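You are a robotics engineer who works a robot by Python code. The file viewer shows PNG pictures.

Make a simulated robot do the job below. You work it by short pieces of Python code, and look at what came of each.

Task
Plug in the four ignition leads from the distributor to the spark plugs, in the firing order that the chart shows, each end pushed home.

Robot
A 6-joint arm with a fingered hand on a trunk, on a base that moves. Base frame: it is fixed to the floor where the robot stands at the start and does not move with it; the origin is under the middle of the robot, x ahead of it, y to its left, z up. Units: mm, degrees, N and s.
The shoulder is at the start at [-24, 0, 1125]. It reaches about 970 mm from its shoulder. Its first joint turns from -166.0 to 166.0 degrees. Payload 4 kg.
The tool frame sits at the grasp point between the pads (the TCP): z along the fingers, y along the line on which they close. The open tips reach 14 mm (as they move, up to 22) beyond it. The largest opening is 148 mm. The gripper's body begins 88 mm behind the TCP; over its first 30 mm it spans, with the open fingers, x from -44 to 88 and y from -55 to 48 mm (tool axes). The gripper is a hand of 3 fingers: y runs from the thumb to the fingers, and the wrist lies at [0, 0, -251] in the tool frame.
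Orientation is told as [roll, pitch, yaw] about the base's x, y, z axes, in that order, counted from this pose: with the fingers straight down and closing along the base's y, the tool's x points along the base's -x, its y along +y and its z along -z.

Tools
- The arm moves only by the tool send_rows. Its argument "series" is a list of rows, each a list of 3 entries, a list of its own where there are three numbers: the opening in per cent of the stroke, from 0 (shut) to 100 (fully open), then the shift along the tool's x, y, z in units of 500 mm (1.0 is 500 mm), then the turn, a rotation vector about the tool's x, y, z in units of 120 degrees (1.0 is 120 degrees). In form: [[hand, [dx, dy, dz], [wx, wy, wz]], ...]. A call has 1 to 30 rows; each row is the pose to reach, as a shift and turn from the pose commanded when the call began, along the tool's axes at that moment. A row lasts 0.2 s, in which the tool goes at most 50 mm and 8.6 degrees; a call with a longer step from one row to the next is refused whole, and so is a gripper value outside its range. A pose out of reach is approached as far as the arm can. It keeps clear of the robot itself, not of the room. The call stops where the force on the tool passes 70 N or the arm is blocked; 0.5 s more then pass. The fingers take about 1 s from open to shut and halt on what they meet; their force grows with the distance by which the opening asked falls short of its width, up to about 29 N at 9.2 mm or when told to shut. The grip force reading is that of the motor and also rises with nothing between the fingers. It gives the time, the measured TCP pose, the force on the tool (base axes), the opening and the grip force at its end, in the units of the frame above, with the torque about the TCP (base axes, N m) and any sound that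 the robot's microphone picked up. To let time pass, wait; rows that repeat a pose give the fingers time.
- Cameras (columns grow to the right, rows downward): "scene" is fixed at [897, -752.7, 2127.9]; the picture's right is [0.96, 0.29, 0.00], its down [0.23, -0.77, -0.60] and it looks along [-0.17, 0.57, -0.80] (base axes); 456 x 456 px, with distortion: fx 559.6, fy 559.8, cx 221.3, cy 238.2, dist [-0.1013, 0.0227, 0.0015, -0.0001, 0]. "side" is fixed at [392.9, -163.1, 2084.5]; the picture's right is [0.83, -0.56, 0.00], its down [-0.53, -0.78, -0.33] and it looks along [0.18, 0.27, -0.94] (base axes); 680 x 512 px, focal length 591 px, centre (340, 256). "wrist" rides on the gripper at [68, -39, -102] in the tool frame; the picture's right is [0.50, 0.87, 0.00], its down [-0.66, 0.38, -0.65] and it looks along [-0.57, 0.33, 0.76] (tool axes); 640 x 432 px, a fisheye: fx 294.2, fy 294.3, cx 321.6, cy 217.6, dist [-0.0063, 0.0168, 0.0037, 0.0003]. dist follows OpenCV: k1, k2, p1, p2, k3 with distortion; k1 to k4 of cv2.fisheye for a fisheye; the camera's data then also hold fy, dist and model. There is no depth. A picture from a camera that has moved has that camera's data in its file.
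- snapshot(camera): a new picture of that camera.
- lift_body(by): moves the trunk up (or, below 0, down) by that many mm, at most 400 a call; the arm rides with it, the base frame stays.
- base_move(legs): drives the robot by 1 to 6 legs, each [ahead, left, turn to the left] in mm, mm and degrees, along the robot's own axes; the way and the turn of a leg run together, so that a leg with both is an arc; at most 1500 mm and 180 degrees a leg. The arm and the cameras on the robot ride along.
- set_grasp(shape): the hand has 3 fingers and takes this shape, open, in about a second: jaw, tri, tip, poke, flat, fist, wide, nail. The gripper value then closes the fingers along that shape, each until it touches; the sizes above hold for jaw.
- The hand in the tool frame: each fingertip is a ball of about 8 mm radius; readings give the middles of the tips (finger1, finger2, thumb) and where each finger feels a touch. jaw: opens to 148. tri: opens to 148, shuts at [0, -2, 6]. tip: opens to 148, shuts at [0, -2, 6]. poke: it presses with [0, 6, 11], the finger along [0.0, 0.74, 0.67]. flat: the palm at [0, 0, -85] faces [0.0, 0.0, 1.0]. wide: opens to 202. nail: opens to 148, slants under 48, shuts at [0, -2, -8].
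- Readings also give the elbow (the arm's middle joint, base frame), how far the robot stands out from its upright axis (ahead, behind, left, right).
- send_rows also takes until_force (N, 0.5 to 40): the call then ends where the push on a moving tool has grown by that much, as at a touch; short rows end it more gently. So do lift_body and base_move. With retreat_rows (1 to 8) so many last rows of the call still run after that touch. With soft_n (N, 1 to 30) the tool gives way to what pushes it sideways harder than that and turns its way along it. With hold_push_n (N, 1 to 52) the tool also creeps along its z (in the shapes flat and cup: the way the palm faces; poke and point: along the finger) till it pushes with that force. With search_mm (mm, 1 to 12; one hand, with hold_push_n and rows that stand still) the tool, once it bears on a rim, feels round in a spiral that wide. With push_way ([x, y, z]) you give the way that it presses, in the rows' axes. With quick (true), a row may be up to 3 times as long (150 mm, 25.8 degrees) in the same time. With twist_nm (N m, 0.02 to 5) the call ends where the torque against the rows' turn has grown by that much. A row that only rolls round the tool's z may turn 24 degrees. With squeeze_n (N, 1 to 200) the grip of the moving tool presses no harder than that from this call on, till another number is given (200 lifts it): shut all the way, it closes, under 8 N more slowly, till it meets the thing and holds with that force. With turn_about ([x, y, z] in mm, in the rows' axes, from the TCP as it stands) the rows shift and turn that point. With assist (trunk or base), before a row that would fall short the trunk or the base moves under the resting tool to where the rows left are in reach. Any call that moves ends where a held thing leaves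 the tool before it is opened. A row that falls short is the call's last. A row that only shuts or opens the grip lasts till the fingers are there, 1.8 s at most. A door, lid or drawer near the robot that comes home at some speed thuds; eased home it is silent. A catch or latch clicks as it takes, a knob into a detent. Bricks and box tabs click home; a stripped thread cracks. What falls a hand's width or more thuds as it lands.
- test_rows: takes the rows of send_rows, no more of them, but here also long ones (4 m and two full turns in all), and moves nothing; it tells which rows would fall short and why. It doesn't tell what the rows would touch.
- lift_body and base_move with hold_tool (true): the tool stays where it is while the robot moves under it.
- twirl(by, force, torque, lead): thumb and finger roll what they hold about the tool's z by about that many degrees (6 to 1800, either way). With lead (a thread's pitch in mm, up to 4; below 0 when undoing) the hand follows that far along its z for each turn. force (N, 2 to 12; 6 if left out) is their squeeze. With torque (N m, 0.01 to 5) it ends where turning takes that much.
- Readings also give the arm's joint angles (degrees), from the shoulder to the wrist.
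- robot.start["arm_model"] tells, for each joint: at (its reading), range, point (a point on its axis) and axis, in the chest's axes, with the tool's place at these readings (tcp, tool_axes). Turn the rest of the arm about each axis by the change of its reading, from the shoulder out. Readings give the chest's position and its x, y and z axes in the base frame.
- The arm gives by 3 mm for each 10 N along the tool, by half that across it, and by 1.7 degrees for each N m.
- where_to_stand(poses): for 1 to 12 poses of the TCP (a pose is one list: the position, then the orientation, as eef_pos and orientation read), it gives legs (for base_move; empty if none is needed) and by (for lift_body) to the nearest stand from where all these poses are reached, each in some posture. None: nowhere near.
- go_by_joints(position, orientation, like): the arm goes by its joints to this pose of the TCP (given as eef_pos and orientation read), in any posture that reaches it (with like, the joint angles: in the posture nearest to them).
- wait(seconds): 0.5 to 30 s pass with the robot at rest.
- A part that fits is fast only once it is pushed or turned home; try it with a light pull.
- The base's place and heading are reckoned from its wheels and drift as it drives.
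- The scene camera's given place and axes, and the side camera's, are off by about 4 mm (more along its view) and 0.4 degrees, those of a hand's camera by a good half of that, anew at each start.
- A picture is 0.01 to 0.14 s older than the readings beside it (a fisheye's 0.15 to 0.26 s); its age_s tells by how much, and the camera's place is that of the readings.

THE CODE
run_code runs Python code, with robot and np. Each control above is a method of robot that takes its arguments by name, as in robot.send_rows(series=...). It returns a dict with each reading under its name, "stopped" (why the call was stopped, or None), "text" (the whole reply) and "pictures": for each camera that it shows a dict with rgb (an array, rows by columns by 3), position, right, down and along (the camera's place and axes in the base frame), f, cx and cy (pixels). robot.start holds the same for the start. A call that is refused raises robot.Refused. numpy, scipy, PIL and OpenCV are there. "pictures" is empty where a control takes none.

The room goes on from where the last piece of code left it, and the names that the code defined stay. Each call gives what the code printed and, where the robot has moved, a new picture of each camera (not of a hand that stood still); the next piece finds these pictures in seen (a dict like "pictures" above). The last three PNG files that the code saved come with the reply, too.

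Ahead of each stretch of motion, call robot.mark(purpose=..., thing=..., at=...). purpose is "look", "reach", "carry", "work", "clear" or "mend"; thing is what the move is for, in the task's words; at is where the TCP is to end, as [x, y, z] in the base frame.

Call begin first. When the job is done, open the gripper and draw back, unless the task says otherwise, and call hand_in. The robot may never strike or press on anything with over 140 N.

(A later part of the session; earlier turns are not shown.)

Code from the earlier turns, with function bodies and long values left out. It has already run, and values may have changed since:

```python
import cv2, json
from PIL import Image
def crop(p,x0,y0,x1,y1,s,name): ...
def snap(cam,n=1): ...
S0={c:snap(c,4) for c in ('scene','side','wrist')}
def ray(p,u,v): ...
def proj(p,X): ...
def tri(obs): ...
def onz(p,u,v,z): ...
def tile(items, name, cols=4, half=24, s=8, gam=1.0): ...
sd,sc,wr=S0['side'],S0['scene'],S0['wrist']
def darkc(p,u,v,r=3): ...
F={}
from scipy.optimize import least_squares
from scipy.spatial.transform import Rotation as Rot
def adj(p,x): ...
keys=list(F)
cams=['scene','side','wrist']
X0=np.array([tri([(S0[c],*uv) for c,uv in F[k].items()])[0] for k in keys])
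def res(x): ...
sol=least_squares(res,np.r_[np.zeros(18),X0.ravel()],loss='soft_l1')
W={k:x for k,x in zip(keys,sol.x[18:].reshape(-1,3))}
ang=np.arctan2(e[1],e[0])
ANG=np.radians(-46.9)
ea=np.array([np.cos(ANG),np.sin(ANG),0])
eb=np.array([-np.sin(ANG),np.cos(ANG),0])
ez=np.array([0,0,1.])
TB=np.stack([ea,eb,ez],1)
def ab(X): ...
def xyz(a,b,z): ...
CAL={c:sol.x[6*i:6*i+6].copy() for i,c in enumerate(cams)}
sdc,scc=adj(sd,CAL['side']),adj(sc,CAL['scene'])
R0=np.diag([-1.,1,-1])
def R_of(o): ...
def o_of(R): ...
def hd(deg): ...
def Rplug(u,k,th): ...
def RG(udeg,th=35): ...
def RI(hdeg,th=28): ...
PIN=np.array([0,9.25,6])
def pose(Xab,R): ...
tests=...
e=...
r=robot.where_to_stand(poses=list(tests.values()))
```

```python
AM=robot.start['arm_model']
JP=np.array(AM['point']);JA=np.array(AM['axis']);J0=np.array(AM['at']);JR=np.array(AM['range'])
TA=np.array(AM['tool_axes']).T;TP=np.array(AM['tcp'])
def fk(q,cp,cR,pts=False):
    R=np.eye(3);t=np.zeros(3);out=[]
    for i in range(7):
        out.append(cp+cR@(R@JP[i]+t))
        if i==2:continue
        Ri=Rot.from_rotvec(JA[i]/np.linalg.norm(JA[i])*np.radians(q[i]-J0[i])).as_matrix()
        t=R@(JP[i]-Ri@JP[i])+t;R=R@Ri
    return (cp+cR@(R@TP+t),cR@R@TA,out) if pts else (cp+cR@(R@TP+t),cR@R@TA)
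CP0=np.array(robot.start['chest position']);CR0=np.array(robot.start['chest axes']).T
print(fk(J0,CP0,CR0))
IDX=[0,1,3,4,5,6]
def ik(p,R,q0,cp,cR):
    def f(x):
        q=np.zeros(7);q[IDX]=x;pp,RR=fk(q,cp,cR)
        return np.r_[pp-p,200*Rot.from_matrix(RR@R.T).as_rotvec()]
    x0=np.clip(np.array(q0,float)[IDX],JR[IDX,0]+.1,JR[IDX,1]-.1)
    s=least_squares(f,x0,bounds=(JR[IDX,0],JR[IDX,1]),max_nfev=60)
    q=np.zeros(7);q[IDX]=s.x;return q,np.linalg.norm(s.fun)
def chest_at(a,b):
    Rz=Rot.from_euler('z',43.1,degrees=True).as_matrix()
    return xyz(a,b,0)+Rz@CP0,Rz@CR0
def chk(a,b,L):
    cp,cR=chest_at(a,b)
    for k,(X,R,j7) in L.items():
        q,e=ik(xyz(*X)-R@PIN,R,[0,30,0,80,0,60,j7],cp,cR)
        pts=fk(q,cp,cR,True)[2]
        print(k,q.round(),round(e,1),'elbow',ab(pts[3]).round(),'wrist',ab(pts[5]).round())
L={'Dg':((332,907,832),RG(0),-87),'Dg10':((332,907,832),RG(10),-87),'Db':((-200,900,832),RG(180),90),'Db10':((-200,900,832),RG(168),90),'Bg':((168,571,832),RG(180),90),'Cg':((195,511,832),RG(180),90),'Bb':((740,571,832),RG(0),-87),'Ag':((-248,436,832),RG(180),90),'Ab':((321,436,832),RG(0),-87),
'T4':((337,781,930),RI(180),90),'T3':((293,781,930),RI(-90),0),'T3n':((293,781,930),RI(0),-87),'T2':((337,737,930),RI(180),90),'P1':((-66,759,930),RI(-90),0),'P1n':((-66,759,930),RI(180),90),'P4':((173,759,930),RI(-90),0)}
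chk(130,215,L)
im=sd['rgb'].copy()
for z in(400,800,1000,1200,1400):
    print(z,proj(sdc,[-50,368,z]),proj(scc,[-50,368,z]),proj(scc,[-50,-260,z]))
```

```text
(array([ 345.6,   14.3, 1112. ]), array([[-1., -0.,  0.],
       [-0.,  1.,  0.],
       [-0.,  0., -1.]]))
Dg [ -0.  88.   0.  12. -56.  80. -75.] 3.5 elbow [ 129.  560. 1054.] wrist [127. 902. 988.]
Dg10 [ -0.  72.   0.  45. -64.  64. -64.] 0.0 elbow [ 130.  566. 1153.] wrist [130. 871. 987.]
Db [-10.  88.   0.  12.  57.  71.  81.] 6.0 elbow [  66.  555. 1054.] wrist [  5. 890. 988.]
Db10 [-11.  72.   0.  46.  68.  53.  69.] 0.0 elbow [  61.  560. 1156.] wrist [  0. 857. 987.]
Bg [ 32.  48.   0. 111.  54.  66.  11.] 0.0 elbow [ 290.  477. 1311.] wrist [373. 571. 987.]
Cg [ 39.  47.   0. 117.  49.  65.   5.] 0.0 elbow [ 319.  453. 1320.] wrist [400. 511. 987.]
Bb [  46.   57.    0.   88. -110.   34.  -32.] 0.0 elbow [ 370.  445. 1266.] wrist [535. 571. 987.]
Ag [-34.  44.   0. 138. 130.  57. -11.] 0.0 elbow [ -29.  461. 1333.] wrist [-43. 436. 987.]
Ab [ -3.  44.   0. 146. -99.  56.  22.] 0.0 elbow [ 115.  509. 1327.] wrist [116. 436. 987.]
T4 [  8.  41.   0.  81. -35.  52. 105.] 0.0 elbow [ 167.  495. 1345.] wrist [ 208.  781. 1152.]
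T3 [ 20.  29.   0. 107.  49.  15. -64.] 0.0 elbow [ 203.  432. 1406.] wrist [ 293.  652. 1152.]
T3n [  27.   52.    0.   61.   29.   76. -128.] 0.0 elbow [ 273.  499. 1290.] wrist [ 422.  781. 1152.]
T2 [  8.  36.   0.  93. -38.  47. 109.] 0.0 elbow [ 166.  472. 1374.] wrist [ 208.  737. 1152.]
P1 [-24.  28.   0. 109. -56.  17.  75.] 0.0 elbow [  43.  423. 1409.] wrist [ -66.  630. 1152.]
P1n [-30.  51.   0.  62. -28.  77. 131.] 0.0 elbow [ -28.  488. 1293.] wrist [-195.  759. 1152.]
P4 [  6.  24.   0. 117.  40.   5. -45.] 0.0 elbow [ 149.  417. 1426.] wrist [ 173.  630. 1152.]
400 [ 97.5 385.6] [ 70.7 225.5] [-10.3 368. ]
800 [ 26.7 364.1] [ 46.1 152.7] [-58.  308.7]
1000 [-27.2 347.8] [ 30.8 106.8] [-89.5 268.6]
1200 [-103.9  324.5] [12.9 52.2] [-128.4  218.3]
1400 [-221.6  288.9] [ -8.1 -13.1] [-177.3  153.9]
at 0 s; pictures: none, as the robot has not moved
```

```python
LOG=[]
def show(r):
    global last
    last=r;LOG.append({k:v for k,v in r.items() if k not in('pictures',)})
    print('stop',r.get('stopped'),'| ab',ab(r['eef_pos']),'o',r['orientation'],'F',ab(r['ft_force']),'T',r['wrist_torque'],'w',r['gripper_width'],'gf',r['gripper_force'],'\n tips',r['fingertips'],'q',r['joint angles'])
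    ex=[l for l in r['text'].split('\n') if l.split(':')[0] not in('time_s','eef_pos','orientation','ft_force','wrist_torque','gripper_width','gripper_force','shape','fingertips','joint angles','elbow','trunk travel left (down, up)','robot x, y, heading','stands out','chest position','chest axes')]
    if ex:print(' ',ex)
    return r
D=xyz(130,212,0)[:2];ph=np.radians(43.1)
c,s=np.cos(-ph/2),np.sin(-ph/2);leg=np.array([[c,-s],[s,c]])@D/(np.sin(ph/2)/(ph/2))
print(leg)
robot.mark(purpose='reach',thing='grey end of the first ignition lead',at=list(map(float,xyz(116,557,1112))))
r=show(robot.base_move(legs=[[float(leg[0]),float(leg[1]),43.1]]))
print(r['text'])
```

```text
[250.8 -44.1]
stop None | ab [ 109.5  556.8 1111.2] o [-0.1, -0.1, 44.0] F [ 0.3 -0.7  0.2] T [-0.01, 0.0, 0.0] w 148.0 gf 0.0 
 tips [[70.8, 40.7, 5.6], [-70.7, 40.9, 5.4], [0.7, -82.3, 5.3]] q [-2.6, -5.7, 0.0, 117.5, -0.4, 60.6, -87.3]
time_s: 2.8
eef_pos: [481.4, 300.5, 1111.2]
orientation: [-0.1, -0.1, 44.0]
ft_force: [-0.3, -0.7, 0.2]
wrist_torque: [-0.01, 0.0, 0.0]
gripper_width: 148.0
gripper_force: 0.0
shape: jaw
fingertips: [[70.8, 40.7, 5.6], [-70.7, 40.9, 5.4], [0.7, -82.3, 5.3]]
joint angles: [-2.6, -5.7, 0.0, 117.5, -0.4, 60.6, -87.3]
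elbow: [260.8, 66.5, 1498.2]
trunk travel left (down, up): [-275.0, 42.0]
robot x, y, heading: [244.5, 50.3, 44.2]
stands out: [428.0, 278.0, 368.0, 260.0]
chest position: [204.3, 12.2, 1127.5]
chest axes: [[0.7147, 0.6868, -0.1324], [-0.6928, 0.7211, 0.0001], [0.0955, 0.0917, 0.9912]]
at 3 s; pictures: scene, wrist, side
```

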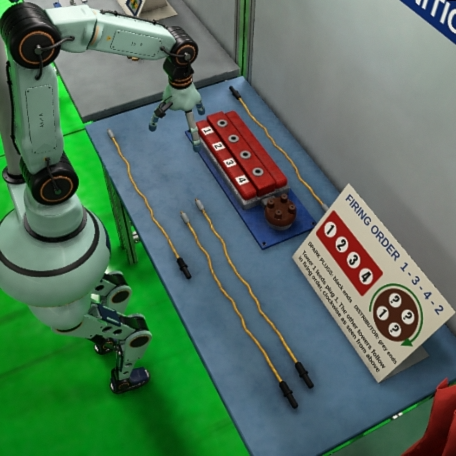

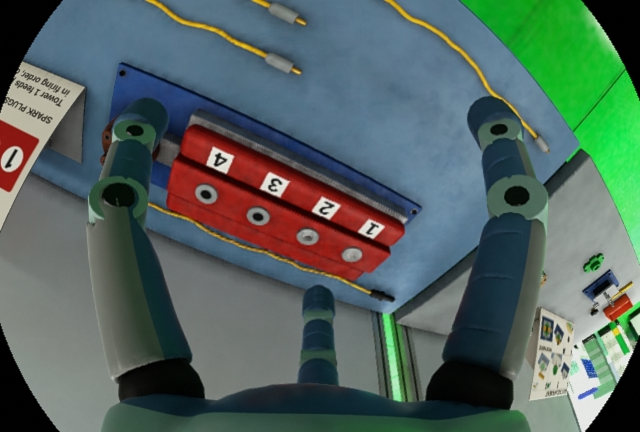

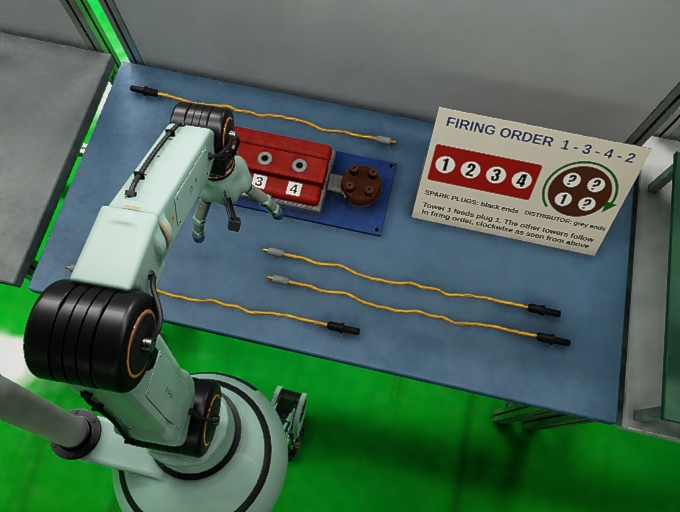

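```python
w1=snap('wrist',3)
for k in W:print(k,proj(w1,W[k]))
tile([(w1,286,14),(w1,282,64),(w1,206,194),(w1,258,215),(w1,307,236),(w1,351,255),(w1,122,74),(w1,414,211),(w1,382,295)],'a.png',cols=3,gam=.8)
def Rh(psi,lam):
    h=hd(psi);l=np.radians(lam);z=-np.cos(l)*ez+np.sin(l)*h;y=-(np.cos(l)*h+np.sin(l)*ez)
    return np.stack([np.cross(y,z),y,z],1)
def cur(r=None):
    r=r or last
    return np.array(r['eef_pos'],float),R_of(r['orientation'])
from scipy.interpolate import PchipInterpolator,CubicSpline
def mkpath(wps,ref=np.zeros(3),vmax=38,wmax=7.2,psi0=None,lam0=None,g0=None,start=None,ease=True):
    """wps: (a,b,z of the tool point ref, psi, lam, grip[, extra rotvec in base axes, deg]); gives list of (grip,p,R)"""
    p0,Rc=start or cur()
    y=Rc[:,1];x=Rc[:,0]
    ps=np.degrees(np.arctan2(x@eb,x@ea))+90
    ps=ps+360*round(((psi0 if psi0 is not None else wps[0][3])-ps)/360)
    h=hd(ps);la=np.degrees(np.arctan2(Rc[:,2]@h,-Rc[2,2]))
    ex0=np.degrees(Rot.from_matrix(Rc@Rh(ps,la).T).as_rotvec())
    K=[np.r_[ab(p0+Rc@ref),ps,la,GRIP if g0 is None else g0,ex0]]
    for w in wps:K.append(np.r_[w[:6],w[6] if len(w)>6 else np.zeros(3)])
    K=np.array(K,float)
    d=np.maximum(np.linalg.norm(np.diff(K[:,:3],axis=0),axis=1)/vmax,np.linalg.norm(np.diff(K[:,3:5],axis=0),axis=1)/wmax)+.3
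    f=PchipInterpolator(np.r_[0,np.cumsum(d)],K)
    def P(s):
        k=f(s);R=Rot.from_rotvec(np.radians(k[6:9])).as_matrix()@Rh(k[3],k[4])
        return float(np.clip(k[5],0,100)),xyz(*k[:3])-R@ref,R
    ss=np.linspace(0,d.sum(),300);Q=[P(s) for s in ss]
    c=[0]
    for i in range(1,len(Q)):
        c.append(c[-1]+1e-6+max(np.linalg.norm(Q[i][1]-Q[i-1][1])/vmax,np.degrees(Rot.from_matrix(Q[i][2]@Q[i-1][2].T).magnitude())/wmax))
    c=np.array(c);n=int(np.ceil(c[-1]))
    if ease:
        n+=2;v=np.ones(n);v[0]=.5;v[-1]=.35;v[-2]=min(v[-2],.7)
    else:v=np.ones(max(n,1))
    return [P(np.interp(t,c,ss)) for t in np.cumsum(v)/v.sum()*c[-1]]
def rows_of(path,start):
    p0,Rc=start
    return [[g,list(map(float,Rc.T@(p-p0)/500)),list(map(float,np.degrees(Rot.from_matrix(Rc.T@R).as_rotvec())/120))] for g,p,R in path]
def simul(path,every=3):
    q=np.array(last['joint angles']);cp=np.array(last['chest position']);cR=np.array(last['chest axes']).T;mx=0
    for i,(g,p,R) in enumerate(path):
        q2,e=ik(p,R,q,cp,cR);mx=max(mx,abs(q2-q).max());q=q2
        if i%every==0 or i==len(path)-1 or e>.5:print(i,ab(p).round(),q.round(),round(e,1))
    print('rows',len(path),'max joint step',round(mx,1))
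def test(path):
    st=cur();n=len(path);idx=np.unique(np.linspace(0,n-1,min(n,30)).round().astype(int))
    print(robot.test_rows(series=rows_of([path[i] for i in idx],st))['text'])
def run(path,start=None,**kw):
    global GRIP,CMD
    st=start or cur();n=len(path);parts=int(np.ceil(n/30));cuts=np.linspace(0,n,parts+1).round().astype(int)
    for i in range(parts):
        seg=path[cuts[i]:cuts[i+1]]
        r=robot.send_rows(series=rows_of(seg,st),**kw);st=seg[-1][1:];GRIP=seg[-1][0];CMD=st
        if r.get('stopped'):break
    show(r);return r
GRIP=100
path=mkpath([(150,570,1010,-90,25,60),(176,571,875,-180,55,25)],ref=PIN,psi0=0,wmax=7.9)
simul(path);test(path)
```

```text
Agj [537.5 137.7]
Agt [548.8 152.7]
Abj [225.1 -85. ]
Abt [ 175.  -101.1]
Bgj [269.4  53.3]
Bgt [303.   70.4]
Bbj [-19.5 -48.2]
Bbt [-42.3 -54.3]
Cgj [273.3   2.3]
Cgt [308.8  20.9]
Cbj [-24.  -88.1]
Cbt [-47.1 -92.6]
Dgj [128.1 193.9]
Dbj [370.5 292.9]
Dbt [393.  300.5]
T1 [133.8 144.3]
T3 [130.1 169.1]
T4 [105.1 157.6]
T2 [107.6 132.6]
P1 [352.4 254.8]
P2 [308.  235.9]
P3 [258.6 214.5]
P4 [206.4 191.6]
h1 [415.1 212.1]
h2 [123.5  68.9]
h3 [109.1 156.9]
0 [ 112.  557. 1108.] [ -3.  -6.   0. 118.  -2.  60. -83.] 0.0
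3 [ 125.  558. 1089.] [ -4.  -2.   0. 117.  -7.  61. -56.] 0.0
6 [ 135.  560. 1067.] [ -4.   4.   0. 114.  -9.  65. -33.] 0.0
9 [ 144.  562. 1043.] [ -1.  11.   0. 109.  -6.  70. -15.] 0.0
12 [ 151.  564. 1017.] [  4.  19.   0. 105.   0.  74.  -1.] 0.0
15 [157. 566. 989.] [ 10.  26.   0. 102.   9.  77.  10.] 0.0
18 [163. 568. 957.] [ 18.  31.   0. 102.  21.  77.  17.] 0.0
21 [170. 570. 923.] [ 26.  37.   0. 105.  34.  74.  20.] 0.0
24 [175. 571. 890.] [ 32.  42.   0. 111.  49.  70.  16.] 0.0
25 [176. 571. 886.] [ 33.  42.   0. 112.  51.  70.  15.] 0.0
rows 26 max joint step 9.1
would fall short: row 26 (row 26: joint 6 at its end (1 is at the shoulder); short by 3.0 mm and 151.0 degrees; another posture of the arm reaches the last pose; with assist the robot looks for a place from which the rows are in reach)
fingertips at the last pose, as now bent (base frame): [[600.0, 297.0, 849.0], [497.0, 200.0, 849.0], [501.0, 300.0, 950.0]]
at 3 s; pictures: scene, wrist, side, a.png
```

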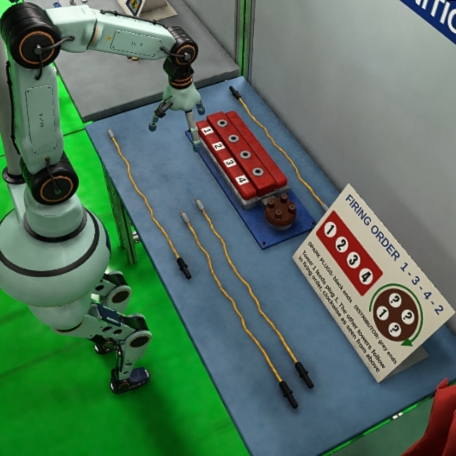

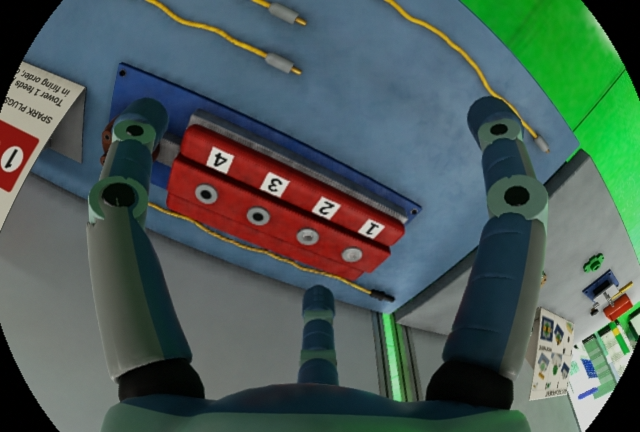

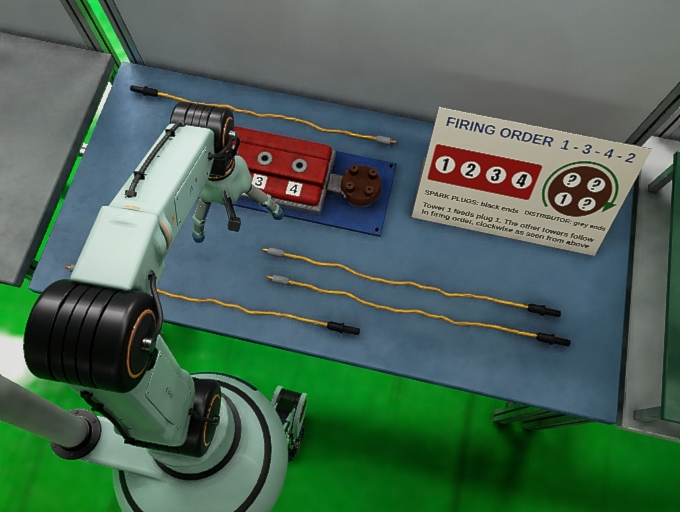

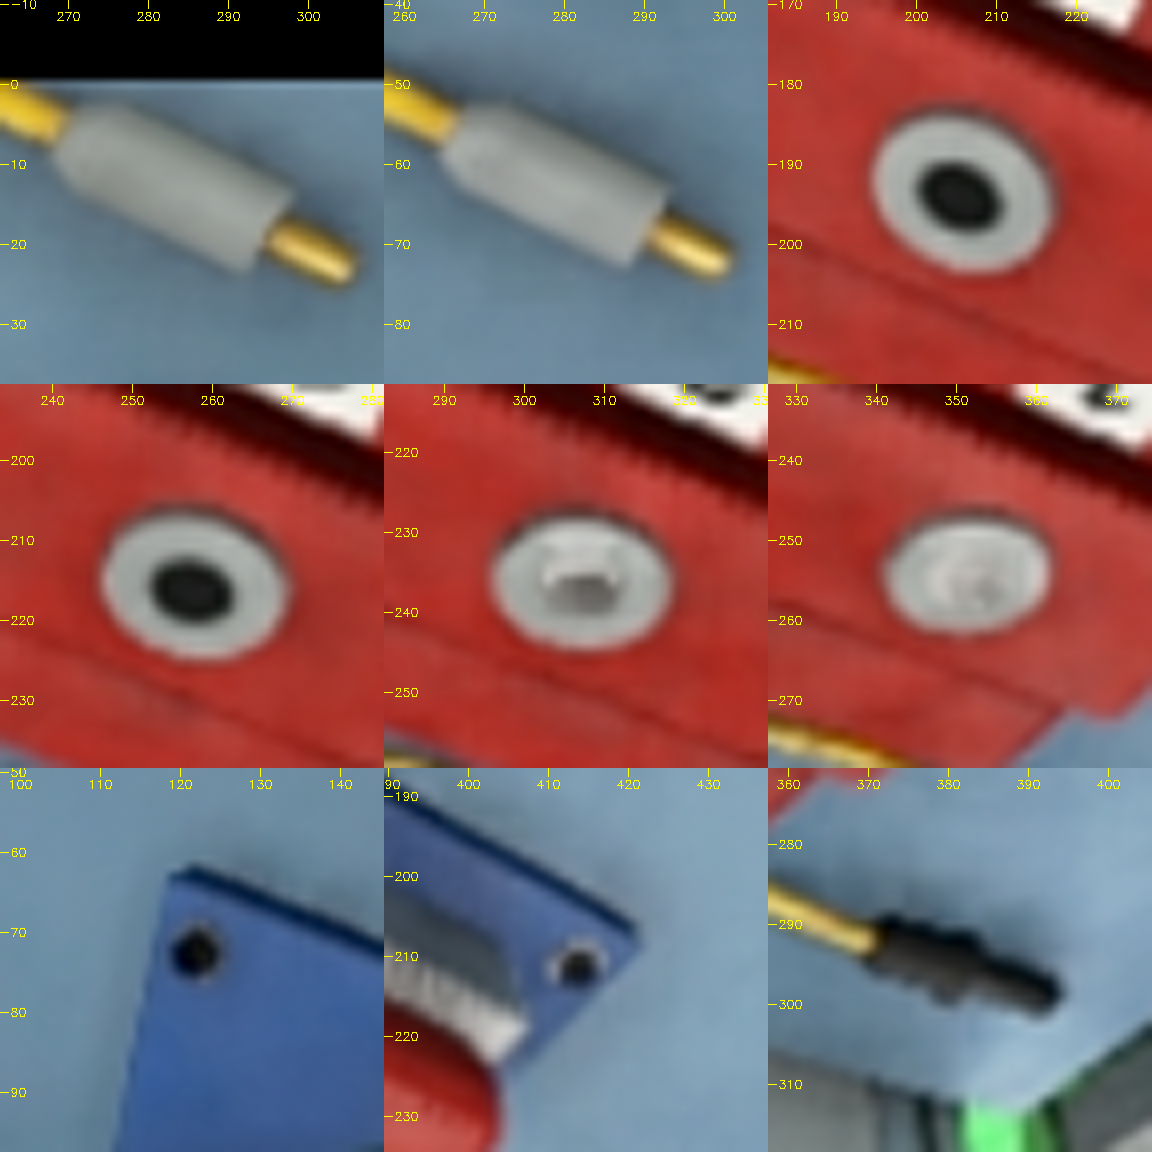

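```python
def rows_of(path,start):
    p0,Rc=start;out=[];pv=np.zeros(3)
    for g,p,R in path:
        v=np.degrees(Rot.from_matrix(Rc.T@R).as_rotvec());n=np.linalg.norm(v)
        if n>90:
            v2=v*(n-360)/n
            if np.linalg.norm(v2-pv)<np.linalg.norm(v-pv):v=v2
        pv=v
        out.append([g,list(map(float,Rc.T@(p-p0)/500)),list(map(float,v/120))])
    return out
def qgrip(path,g0):
    gs=[p[0] for p in path];gf=gs[-1];out=[];c=g0
    for i,g in enumerate(gs):
        if abs(g-gf)<2.6 and all(abs(x-gf)<2.6 for x in gs[i:]):g=gf;c=g
        elif abs(g-c)>=2.6:c=g
        out.append(c)
    return [(float(g),p,R) for g,(_,p,R) in zip(out,path)]
_mk=mkpath
def mkpath(*a,**k):return qgrip(_mk(*a,**k),GRIP)
PIN=np.array([0,8.66,6])
path=mkpath([(150,570,1000,-95,27,55),(176,571,872,-180,55,22)],ref=PIN,psi0=0,wmax=7.9)
t=robot.test_rows(series=rows_of(path,cur()))['text'];print(t)
if 'would fall short' not in t:
    robot.mark(purpose='reach',thing='grey end of the first ignition lead',at=list(map(float,path[-1][1])))
    r=run(path)
    print(ab(path[-1][1]),o_of(path[-1][2]))
```

```text
every row is in reach
fingertips at the last pose, as now bent (base frame): [[601.0, 296.0, 845.0], [497.0, 200.0, 846.0], [501.0, 300.0, 946.0]]
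stop None | ab [175.5 570.8 882.2] o [-55.1, -0.3, -137.0] F [-0.5  0.2  0.8] T [-0.01, -0.01, -0.01] w 30.4 gf 0.0 
 tips [[19.2, 10.8, 5.8], [-19.0, 10.9, 6.3], [-0.4, -23.4, 6.6]] q [33.3, 43.1, 0.0, 111.5, 51.5, 69.5, 15.1]
  ["joints allow a turn about the tool's z of: [150.0, -180.0]"]
[175.9 571.  882.5] [ -55.     0.  -136.9]
at 8 s; pictures: scene, wrist, side
```

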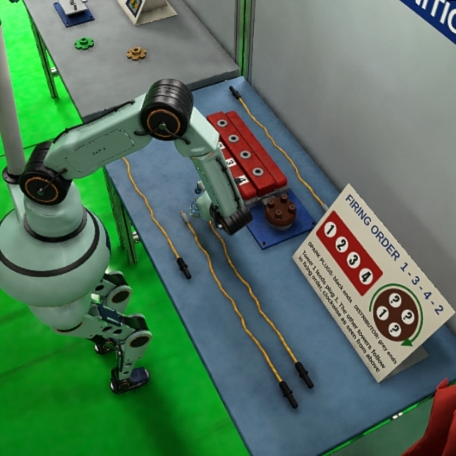

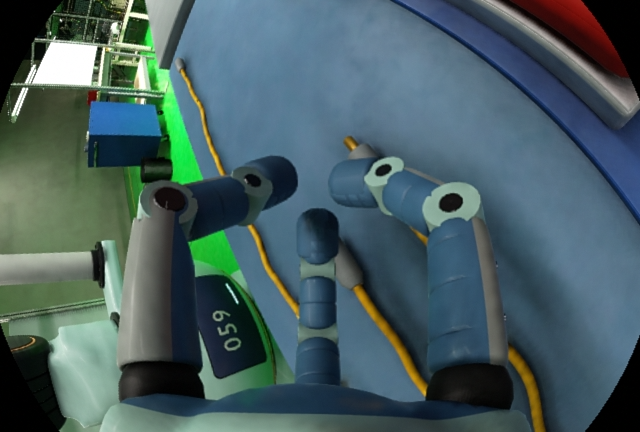

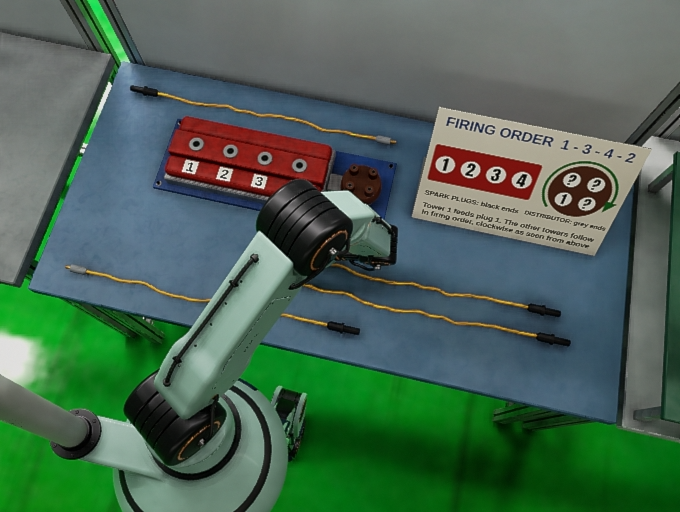

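```python
w2=snap('wrist',3);st2=cur()
def T2B(X,st=None):
    p,R=st or cur();return p+np.atleast_2d(X)@R.T
def overlay(p,pts,box,s,name,circles=[],gam=.8,lines=[]):
    x0,y0,x1,y1=box
    im=(255*(p['rgb'][y0:y1,x0:x1]/255.)**gam).astype(np.uint8)
    im=cv2.resize(im,None,fx=s,fy=s,interpolation=cv2.INTER_CUBIC).copy()
    tr=lambda uv:(int(round((uv[0]-x0+.5)*s)),int(round((uv[1]-y0+.5)*s)))
    stp=10 if s>=4 else 20
    for a in range(x0,x1):
        if a%stp==0:x=tr((a,0))[0];cv2.line(im,(x,0),(x,8),(255,255,0),1);cv2.putText(im,str(a),(x-12,20),0,.4,(255,255,0),1)
    for a in range(y0,y1):
        if a%stp==0:y=tr((0,a))[1];cv2.line(im,(0,y),(8,y),(255,255,0),1);cv2.putText(im,str(a),(10,y+4),0,.4,(255,255,0),1)
    for X in pts:cv2.drawMarker(im,tr(proj(p,X)),(255,0,255),cv2.MARKER_CROSS,10,1)
    for X,rad in circles:
        d=X-np.array(p['position']);d/=np.linalg.norm(d);e1=np.cross(d,[0,0,1.]);e1/=np.linalg.norm(e1);e2=np.cross(d,e1)
        t=np.linspace(0,2*np.pi,40)[:,None]
        cv2.polylines(im,[np.array([tr(u) for u in proj(p,X+rad*(np.cos(t)*e1+np.sin(t)*e2))])],True,(0,255,0),1)
    for Ln in lines:cv2.polylines(im,[np.array([tr(u) for u in proj(p,Ln)])],False,(0,255,0),1)
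    Image.fromarray(im).save(name)
overlay(w2,[W[k] for k in('Bgj','Bgt','Cgj','Cgt')],(220,110,440,310),5,'a.png',circles=[(X,8) for X in T2B(last['fingertips'])])
overlay(w2,[W[k] for k in('Agj','Agt')],(150,30,230,110),6,'b.png')
p,R=cur();print((np.array(w2['position'])-p)@R, R.T@w2['right'],R.T@w2['along'])
```

```text
[  66.6  -40.7 -101.4] [0.5 0.9 0. ] [-0.6  0.3  0.8]
at 8 s; pictures: a.png, b.png
```

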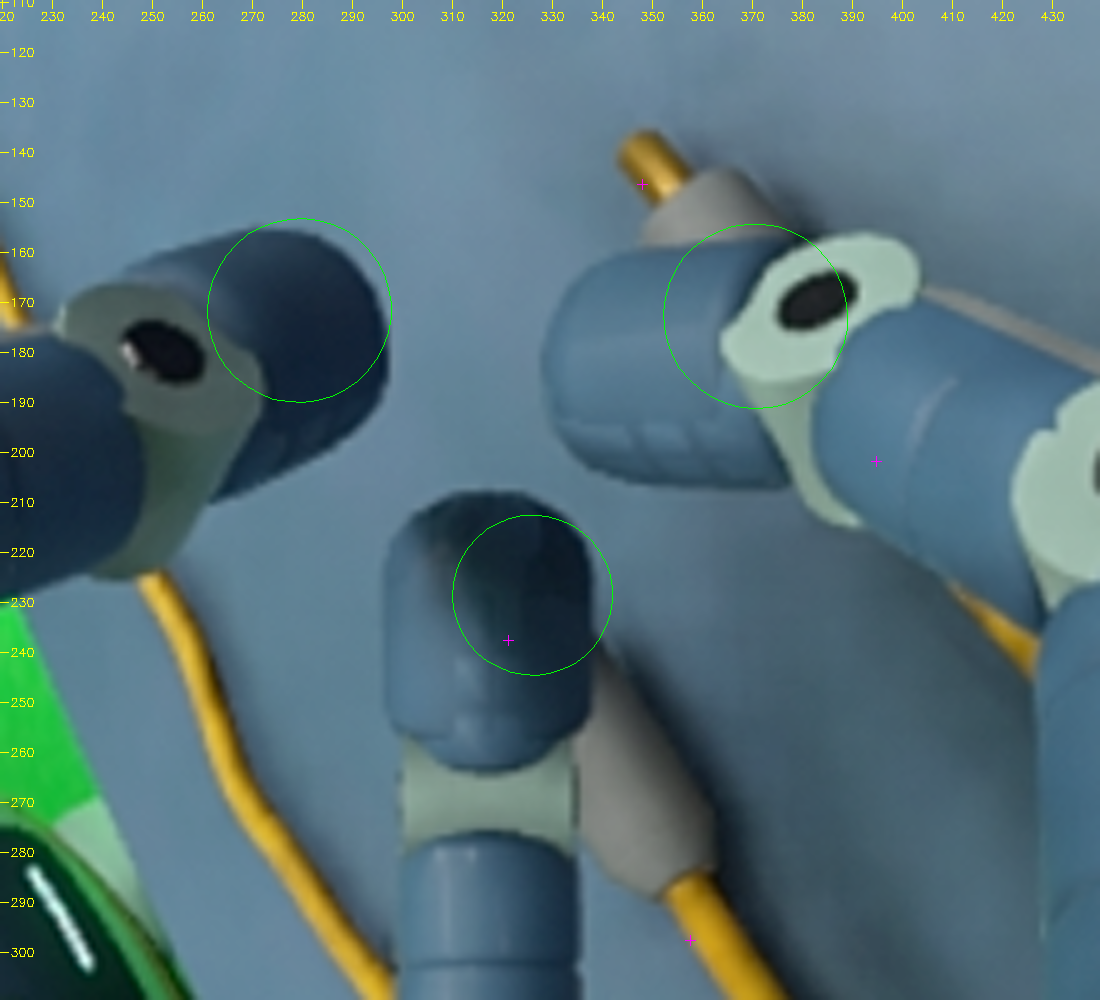

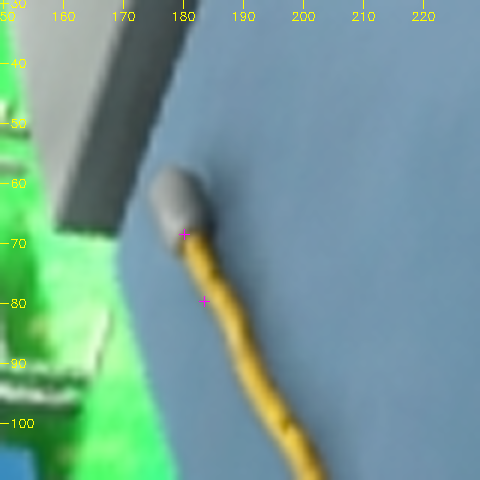

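```python
r=robot.snapshot(camera='wrist');print(r['text']);print([k for k in r])
p=r['pictures']['wrist'];print({a:(np.round(b,4).tolist() if a not in('model',) else b) for a,b in p.items() if a!='rgb'})
print({a:(np.round(b,4).tolist() if a not in('model',) else b) for a,b in w2.items() if a!='rgb'})
print({a:(np.round(b,4).tolist() if a not in('model',) else b) for a,b in seen['wrist'].items() if a!='rgb'})
print(last['text'])
```

```text
taken
['stopped', 'text', 'taken', 'pictures']
{'position': [626.6, 263.9, 973.2], 'right': [0.6994, -0.0255, -0.7143], 'down': [0.0325, -0.9972, 0.0674], 'along': [-0.714, -0.0704, -0.6966], 'f': 294.2, 'cx': 321.6, 'cy': 217.6, 'fy': 294.3, 'dist': [-0.0063, 0.0168, 0.0037, 0.0003], 'model': 'fisheye', 'age_s': 0.232}
{'position': [626.6, 263.9, 973.2], 'right': [0.6994, -0.0255, -0.7143], 'down': [0.0325, -0.9972, 0.0674], 'along': [-0.714, -0.0704, -0.6966], 'f': 294.2, 'cx': 321.6, 'cy': 217.6, 'fy': 294.3, 'dist': [-0.0063, 0.0168, 0.0037, 0.0003], 'model': 'fisheye', 'age_s': 0.232}
{'position': [626.6, 263.9, 973.2], 'right': [0.6994, -0.0255, -0.7143], 'down': [0.0325, -0.9972, 0.0674], 'along': [-0.714, -0.0704, -0.6966], 'f': 294.2, 'cx': 321.6, 'cy': 217.6, 'fy': 294.3, 'dist': [-0.0063, 0.0168, 0.0037, 0.0003], 'model': 'fisheye', 'age_s': 0.232}
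time_s: 8.2
eef_pos: [536.7, 261.9, 882.2]
orientation: [-55.1, -0.3, -137.0]
ft_force: [-0.2, 0.5, 0.8]
wrist_torque: [-0.01, -0.01, -0.01]
gripper_width: 30.4
gripper_force: 0.0
shape: jaw
fingertips: [[19.2, 10.8, 5.8], [-19.0, 10.9, 6.3], [-0.4, -23.4, 6.6]]
joint angles: [33.3, 43.1, 0.0, 111.5, 51.5, 69.5, 15.1]
elbow: [524.2, 110.7, 1341.6]
joints allow a turn about the tool's z of: [150.0, -180.0]
trunk travel left (down, up): [-275.0, 42.0]
robot x, y, heading: [244.7, 50.5, 44.2]
stands out: [452.0, 278.0, 368.0, 315.0]
chest position: [204.3, 12.2, 1127.5]
chest axes: [[0.7146, 0.687, -0.1322], [-0.6931, 0.7209, 0.0], [0.0953, 0.0916, 0.9912]]
at 8 s; pictures: none, as the robot has not moved
```

```python
np.set_printoptions(precision=3,suppress=True)
for p,r in((wr,robot.start),(w1,LOG[0]),(w2,LOG[1])):
    pp,R=cur(r);print((np.array(p['position'])-pp)@R,R.T@p['right'],R.T@p['down'],R.T@p['along'])
    f=fk(r['joint angles'],np.array(r['chest position']),np.array(r['chest axes']).T);print('  fk',f[0],o_of(f[1]),r['eef_pos'],r['orientation'])
np.set_printoptions(precision=1,suppress=True)
r=show(robot.wait(seconds=0.5))
w2=snap('wrist',3);pp,R=cur();print((np.array(w2['position'])-pp)@R,w2['position'])
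overlay(w2,[W[k] for k in('Bgj','Bgt','Cgj','Cgt')],(220,110,440,310),5,'a.png',circles=[(X,8) for X in T2B(last['fingertips'])])
```

```text
[  68.3  -37.2 -100.9] [0.499 0.867 0.   ] [-0.655  0.377 -0.655] [-0.567  0.327  0.756]
  fk [ 345.75    14.463 1111.901] [-0.004 -0.012  0.08 ] [345.3, 14.3, 1112.3] [0.0, 0.0, 0.0]
[  68.208  -40.764 -102.248] [ 0.498  0.867 -0.002] [-0.658  0.376 -0.653] [-0.565  0.327  0.758]
  fk [ 481.895  299.984 1109.223] [ 0.    -0.001 43.937] [481.4, 300.5, 1111.2] [-0.1, -0.1, 44.0]
[  66.635  -40.679 -101.351] [0.498 0.867 0.001] [-0.657  0.377 -0.653] [-0.567  0.325  0.757]
  fk [536.693 261.712 880.282] [ -55.032   -0.233 -137.139] [536.7, 261.9, 882.2] [-55.1, -0.3, -137.0]
stop None | ab [175.5 570.5 882.4] o [-55.1, -0.3, -137.1] F [-0.2 -0.6 -0.9] T [0.01, 0.01, 0.0] w 31.1 gf 0.1 
 tips [[21.7, 12.4, 5.8], [-21.0, 12.4, 6.5], [0.5, -24.1, 6.3]] q [33.3, 43.1, 0.0, 111.6, 51.5, 69.5, 15.1]
  ['mean force: [-0.01, 0.0, 0.56]']
[  66.7  -40.7 -101.4] [626.5 263.6 973.4]
at 9 s; pictures: scene, wrist, side, a.png
```

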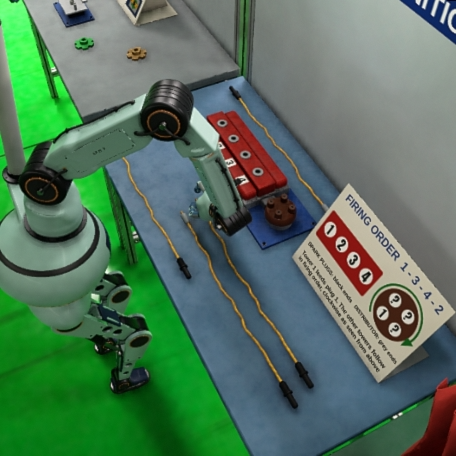

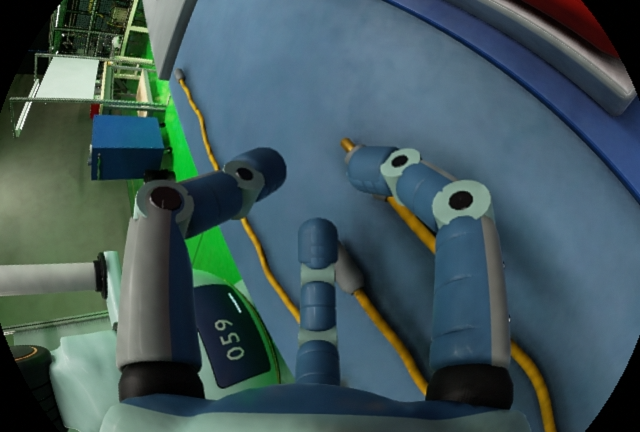

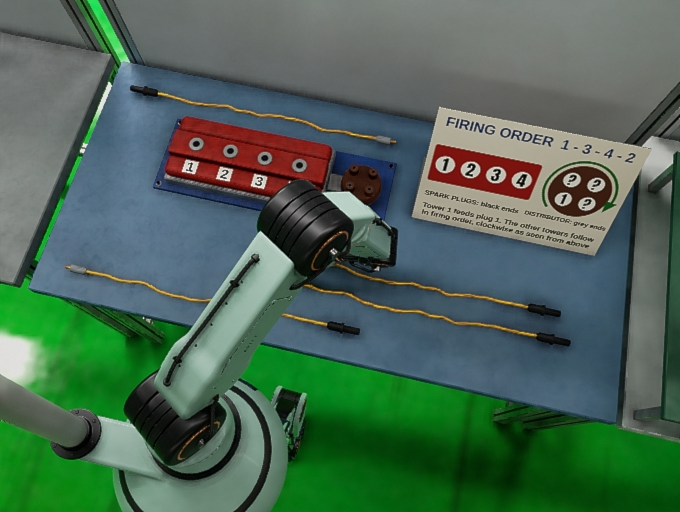

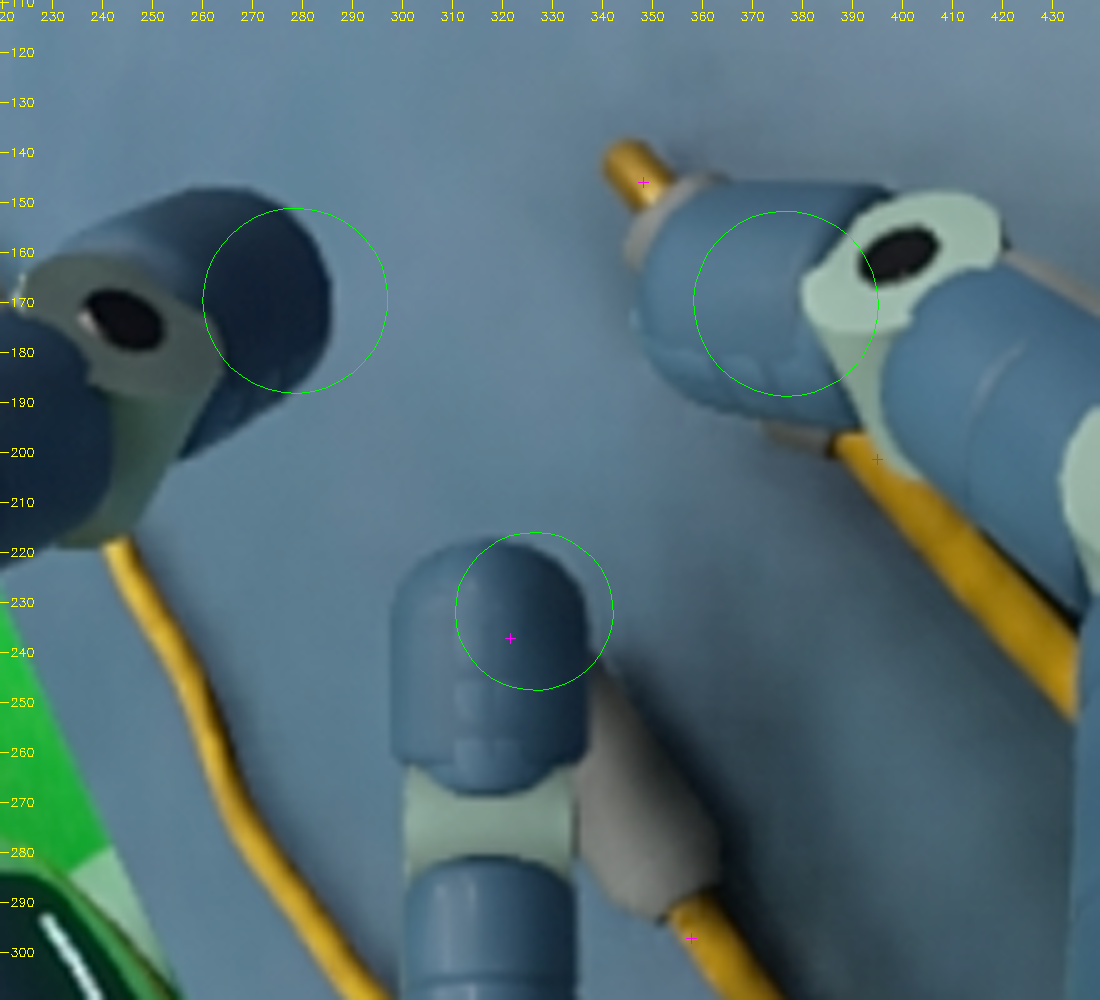

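```python
CT=np.array([68.8,-37.5,-101.7])
CRt=np.array([[0.4985,0.8669,0.],[-0.6562,0.3772,-0.6536],[-0.5666,0.3258,0.7568]])
U,_,Vt=np.linalg.svd(CRt);CRt=U@Vt
def wcam(p,st=None):
    pp,R=st or cur();q=dict(p);q['position']=pp+R@CT
    q['right'],q['down'],q['along']=R@CRt[0],R@CRt[1],R@CRt[2];q['st']=(pp,R);return q
w2c=wcam(w2);w1c=wcam(w1,cur(LOG[0]))
for z in(828,831,834):
    print(z,[ab(onz(w2c,*uv,z)) for uv in((343.8,140.5),(388,198.3),(356,291),(181.5,80))])
for uv1,uv2 in(((302.3,72.8),(343.8,140.5)),((265.8,55.3),(388,198.3)),((269,5.5),(356,291))):
    X,e=tri([(w1c,*uv1),(w2c,*uv2)]);print(ab(X),e,ab(onz(w1c,*uv1,831)))
for k,uv in dict(P4=(205.3,194),P3=(257.3,216.3),h2=(121.8,72.5),h1=(413.8,211.3)).items():print(k,ab(onz(w1c,*uv,W[k][2])),ab(W[k]))
print(ab(onz(w1c,292,68,831)),ab(onz(w1c,294.8,18.5,831)))
```

```text
828 [array([126.5, 574. , 828. ]), array([176.3, 571.7, 828. ]), array([203.2, 512.9, 828. ]), array([-245.7,  433. ,  828. ])]
831 [array([128.9, 575.4, 831. ]), array([177.6, 573.1, 831. ]), array([203.9, 515.6, 831. ]), array([-235.6,  437.3,  831. ])]
834 [array([131.2, 576.7, 834. ]), array([178.9, 574.5, 834. ]), array([204.6, 518.2, 834. ]), array([-225.4,  441.7,  834. ])]
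[126.6 574.8 828.8] [0.7, 0.7] [126.2 574.9 831. ]
[178.7 575.1 834.6] [0.5, 0.5] [178.6 576.3 831. ]
[204.7 516.9 832.6] [0.4, 0.4] [205.3 516.8 831. ]
P4 [170.5 764.2 903.1] [173.3 759.3 903.1]
P3 [ 90.4 763.6 902.9] [ 93.1 759.5 902.9]
h2 [369.9 682.2 831.8] [371.  675.4 831.8]
h1 [-149.3  676.8  832.6] [-150.3  677.1  832.6]
[140.8 575.7 831. ] [169.5 517.1 831. ]
at 9 s; pictures: none, as the robot has not moved
```

```python
def rel(steps,grip=None,**kw):
    """steps: cumulative shifts in table axes (a,b,z)"""
    global GRIP
    p,R=cur();gs=grip if isinstance(grip,(list,tuple,np.ndarray)) else [GRIP if grip is None else grip]*len(steps)
    rows=[[float(g),list(map(float,R.T@xyz(*s)/500)),[0,0,0]] for g,s in zip(gs,steps)]
    r=robot.send_rows(series=rows,**kw);GRIP=gs[-1]
    return show(r)
def pin():
    p,R=cur();return ab(p+R@PIN)
def look(n=2):
    global wv
    show(robot.wait(seconds=0.5));wv=wcam(snap('wrist',n));return wv
path=mkpath([(165,574.3,841,-180,55,22)],ref=PIN,vmax=14)
robot.mark(purpose='reach',thing='grey end of the first ignition lead',at=list(map(float,path[-1][1]-[0,0,6])))
run(path)
rel([(0,0,-1.0*i) for i in range(1,12)],until_force=2.5)
print(pin())
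look()
overlay(wv,[xyz(128,574.5,831),xyz(177.8,574.5,831)],(220,70,440,290),5,'a.png',circles=[(X,8) for X in T2B(last['fingertips'])])
print(pin(),ab(T2B(last['fingertips'])))
```

```text
stop None | ab [164.6 573.5 852.1] o [-55.0, 0.2, -136.9] F [ 0.9 -0.7  0.6] T [0.03, -0.01, 0.01] w 31.1 gf 0.0 
 tips [[21.7, 12.4, 5.8], [-21.0, 12.4, 6.5], [0.5, -24.1, 6.3]] q [31.7, 47.1, 0.0, 110.7, 53.9, 67.0, 12.4]
  ["joints allow a turn about the tool's z of: [160.0, -180.0]"]
stop None | ab [165.9 574.5 841.2] o [-54.9, 0.2, -137.1] F [0.4 0.3 1.1] T [0.0, -0.06, 0.0] w 31.1 gf 0.0 
 tips [[21.7, 12.4, 5.8], [-21.0, 12.4, 6.5], [0.5, -24.1, 6.3]] q [31.8, 48.5, 0.0, 109.9, 54.2, 66.5, 11.8]
  ['touch: [[24.1, 19.7, 11.4], [-23.8, 19.0, 11.3], -]', "joints allow a turn about the tool's z of: [160.0, -180.0]"]
[166.  574.5 830.7]
stop None | ab [165.9 574.5 841.2] o [-54.9, 0.2, -137.1] F [-0.5 -0.1  0.5] T [-0.01, -0.01, -0.01] w 31.3 gf 0.0 
 tips [[21.7, 12.4, 5.8], [-21.0, 12.4, 6.5], [0.5, -24.1, 6.3]] q [31.8, 48.5, 0.0, 109.9, 54.2, 66.5, 11.8]
  ['mean force: [0.11, -0.03, 0.82]', 'touch: [[23.6, 19.3, 11.6], [-24.0, 18.9, 11.3], -]']
[166.  574.5 830.7] [[168.3 596.2 827.8]
 [167.6 553.5 827.2]
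 [146.9 575.  857.3]]
at 13 s; pictures: scene, wrist, side, a.png
```

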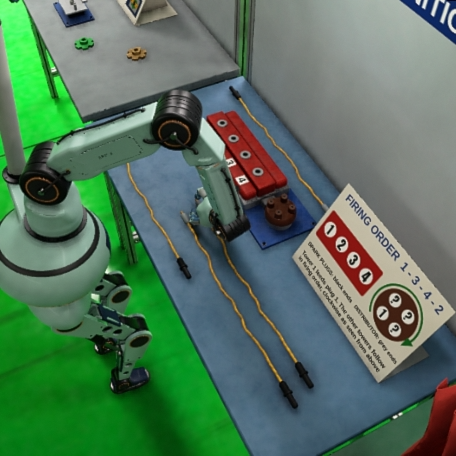

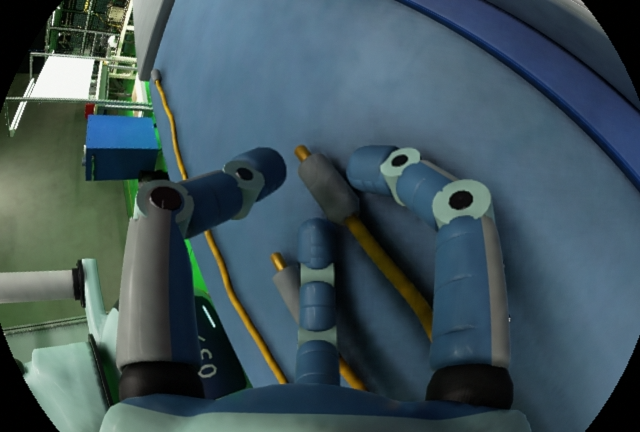

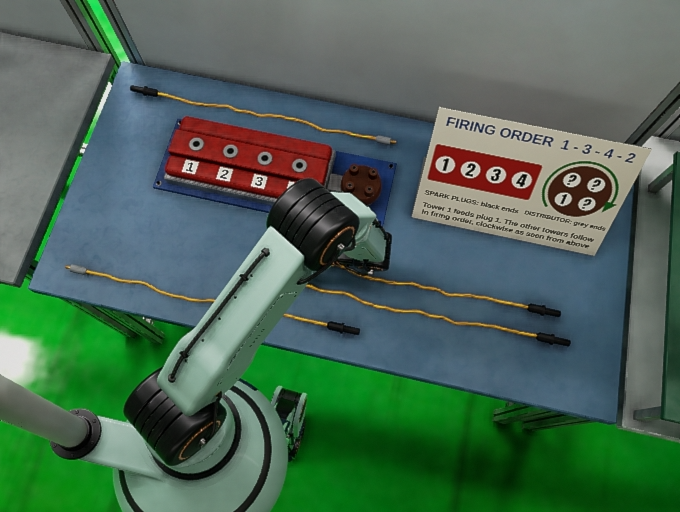

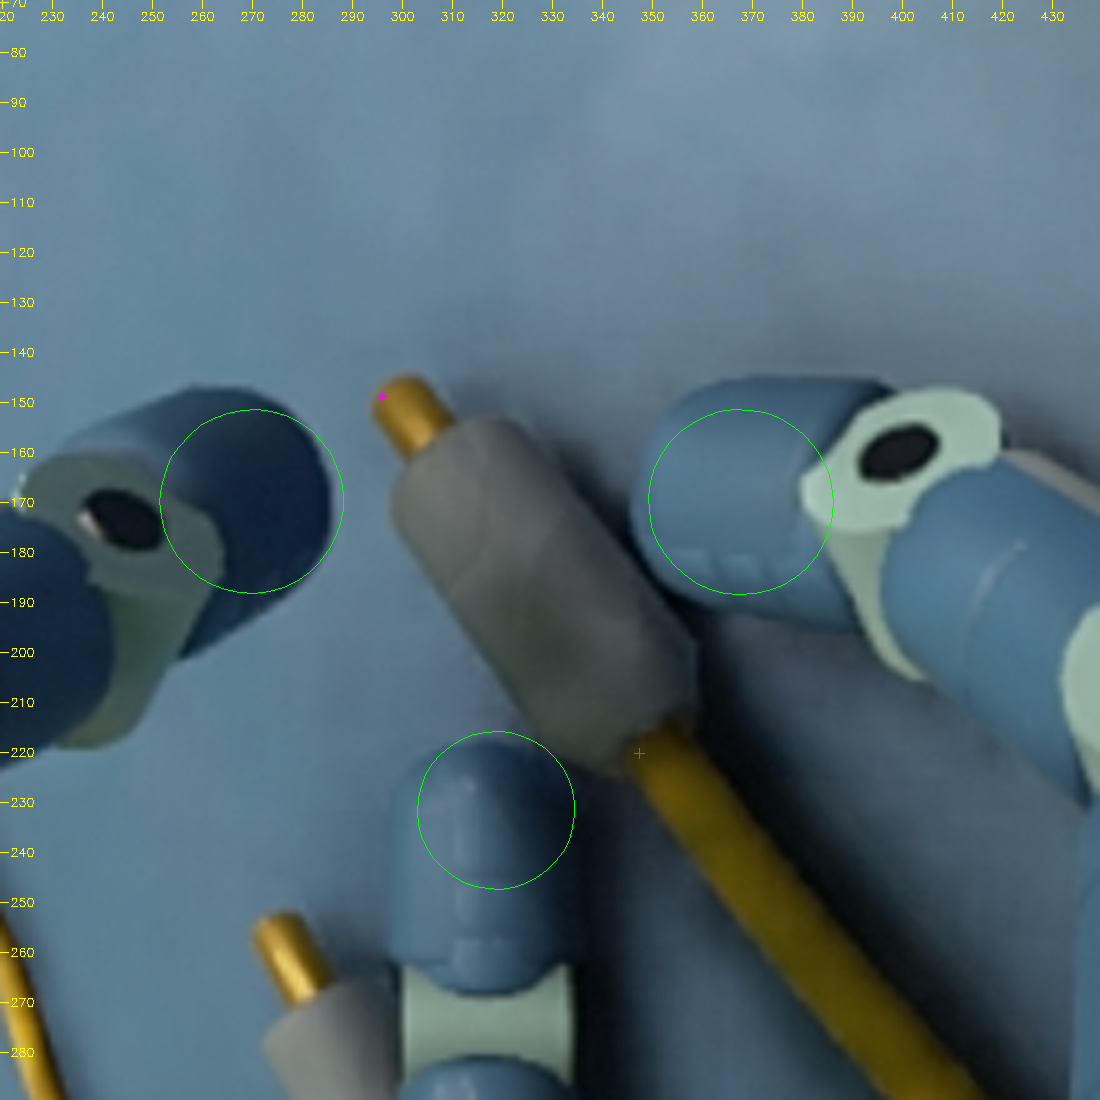

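```python
w3=wv
for uv1,uv2 in(((343.8,140.5),(299,147.8)),((388,198.3),(351.3,218))):
    X,e=tri([(w2c,*uv1),(w3,*uv2)]);print(ab(X),e)
for z in(826,828,830):
    print(z,[ab(onz(w3,*uv,z)) for uv in((299,147.8),(351.3,218),(275.5,255))])
    c=onz(w3,324,182,z);d=np.linalg.norm(c-w3['position'])
    r1=ray(w3,311,195.5)[1];r2=ray(w3,339,174)[1];print('  dia',np.arccos(r1@r2)*d)
print(ab(T2B([[23.6,19.3,11.6],[-24,18.9,11.3]])))
```

```text
[125.4 573.4 826.6] [0.1, 0.1]
[168.9 563.6 811.1] [0.1, 0.1]
826 [array([124.6, 573.1, 826. ]), array([176.2, 573.5, 826. ]), array([153. , 512.3, 826. ])]
  dia 17.60559529674181
828 [array([126.6, 574.4, 828. ]), array([177.2, 574.9, 828. ]), array([154.4, 514.8, 828. ])]
  dia 17.268962642781233
830 [array([128.6, 575.7, 830. ]), array([178.2, 576.2, 830. ]), array([155.8, 517.3, 830. ])]
  dia 16.932329988820648
[[167.6 598.1 818.8]
 [167.4 550.5 819.2]]
at 13 s; pictures: none, as the robot has not moved
```

```python
robot.mark(purpose='reach',thing='grey end of the first ignition lead',at=list(map(float,cur()[0]+xyz(-1.5,0,-3.3))))
rel([(-.7,-.2,-2.2),(-1.5,-.3,-3.3),(-1.5,-.3,-3.3),(-1.5,-.3,-3.3)],grip=[16,0,0,0])
look()
overlay(wv,[],(220,70,440,290),5,'a.png',circles=[(X,8) for X in T2B(last['fingertips'])])
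print(pin(),ab(T2B(last['fingertips'])))
```

```text
stop None | ab [163.2 575.3 838. ] o [-54.9, 0.2, -137.1] F [0.8 0.5 0.9] T [0.0, -0.02, -0.04] w 24.7 gf 29.1 
 tips [[11.7, 1.3, 0.9], [-11.8, 2.9, 2.4], [-0.2, -8.2, -1.0]] q [31.6, 48.9, 0.0, 110.1, 54.5, 66.2, 11.4]
  ['mean force: [0.01, -0.16, -0.21]', 'touch: [[6.9, 3.9, 5.7], [-8.2, 4.4, 3.8], [-0.6, -4.6, 4.3]]', "joints allow a turn about the tool's z of: [160.0, -180.0]"]
stop None | ab [163.2 575.3 838. ] o [-54.9, 0.2, -137.1] F [0.8 0.2 0.5] T [0.06, 0.0, 0.01] w 24.6 gf 29.1 
 tips [[11.7, 1.3, 0.9], [-11.8, 2.9, 2.4], [-0.2, -8.2, -1.0]] q [31.6, 48.9, 0.0, 110.1, 54.5, 66.2, 11.4]
  ['mean force: [0.2, 0.02, -0.19]', 'touch: [[6.7, 4.0, 5.6], [-8.0, 4.5, 4.6], [-1.1, -5.3, 3.0]]']
[163.3 575.3 827.5] [[163.3 587.  836.5]
 [162.9 563.5 834.2]
 [159.3 575.1 845.3]]
at 15 s; pictures: scene, wrist, side, a.png
```

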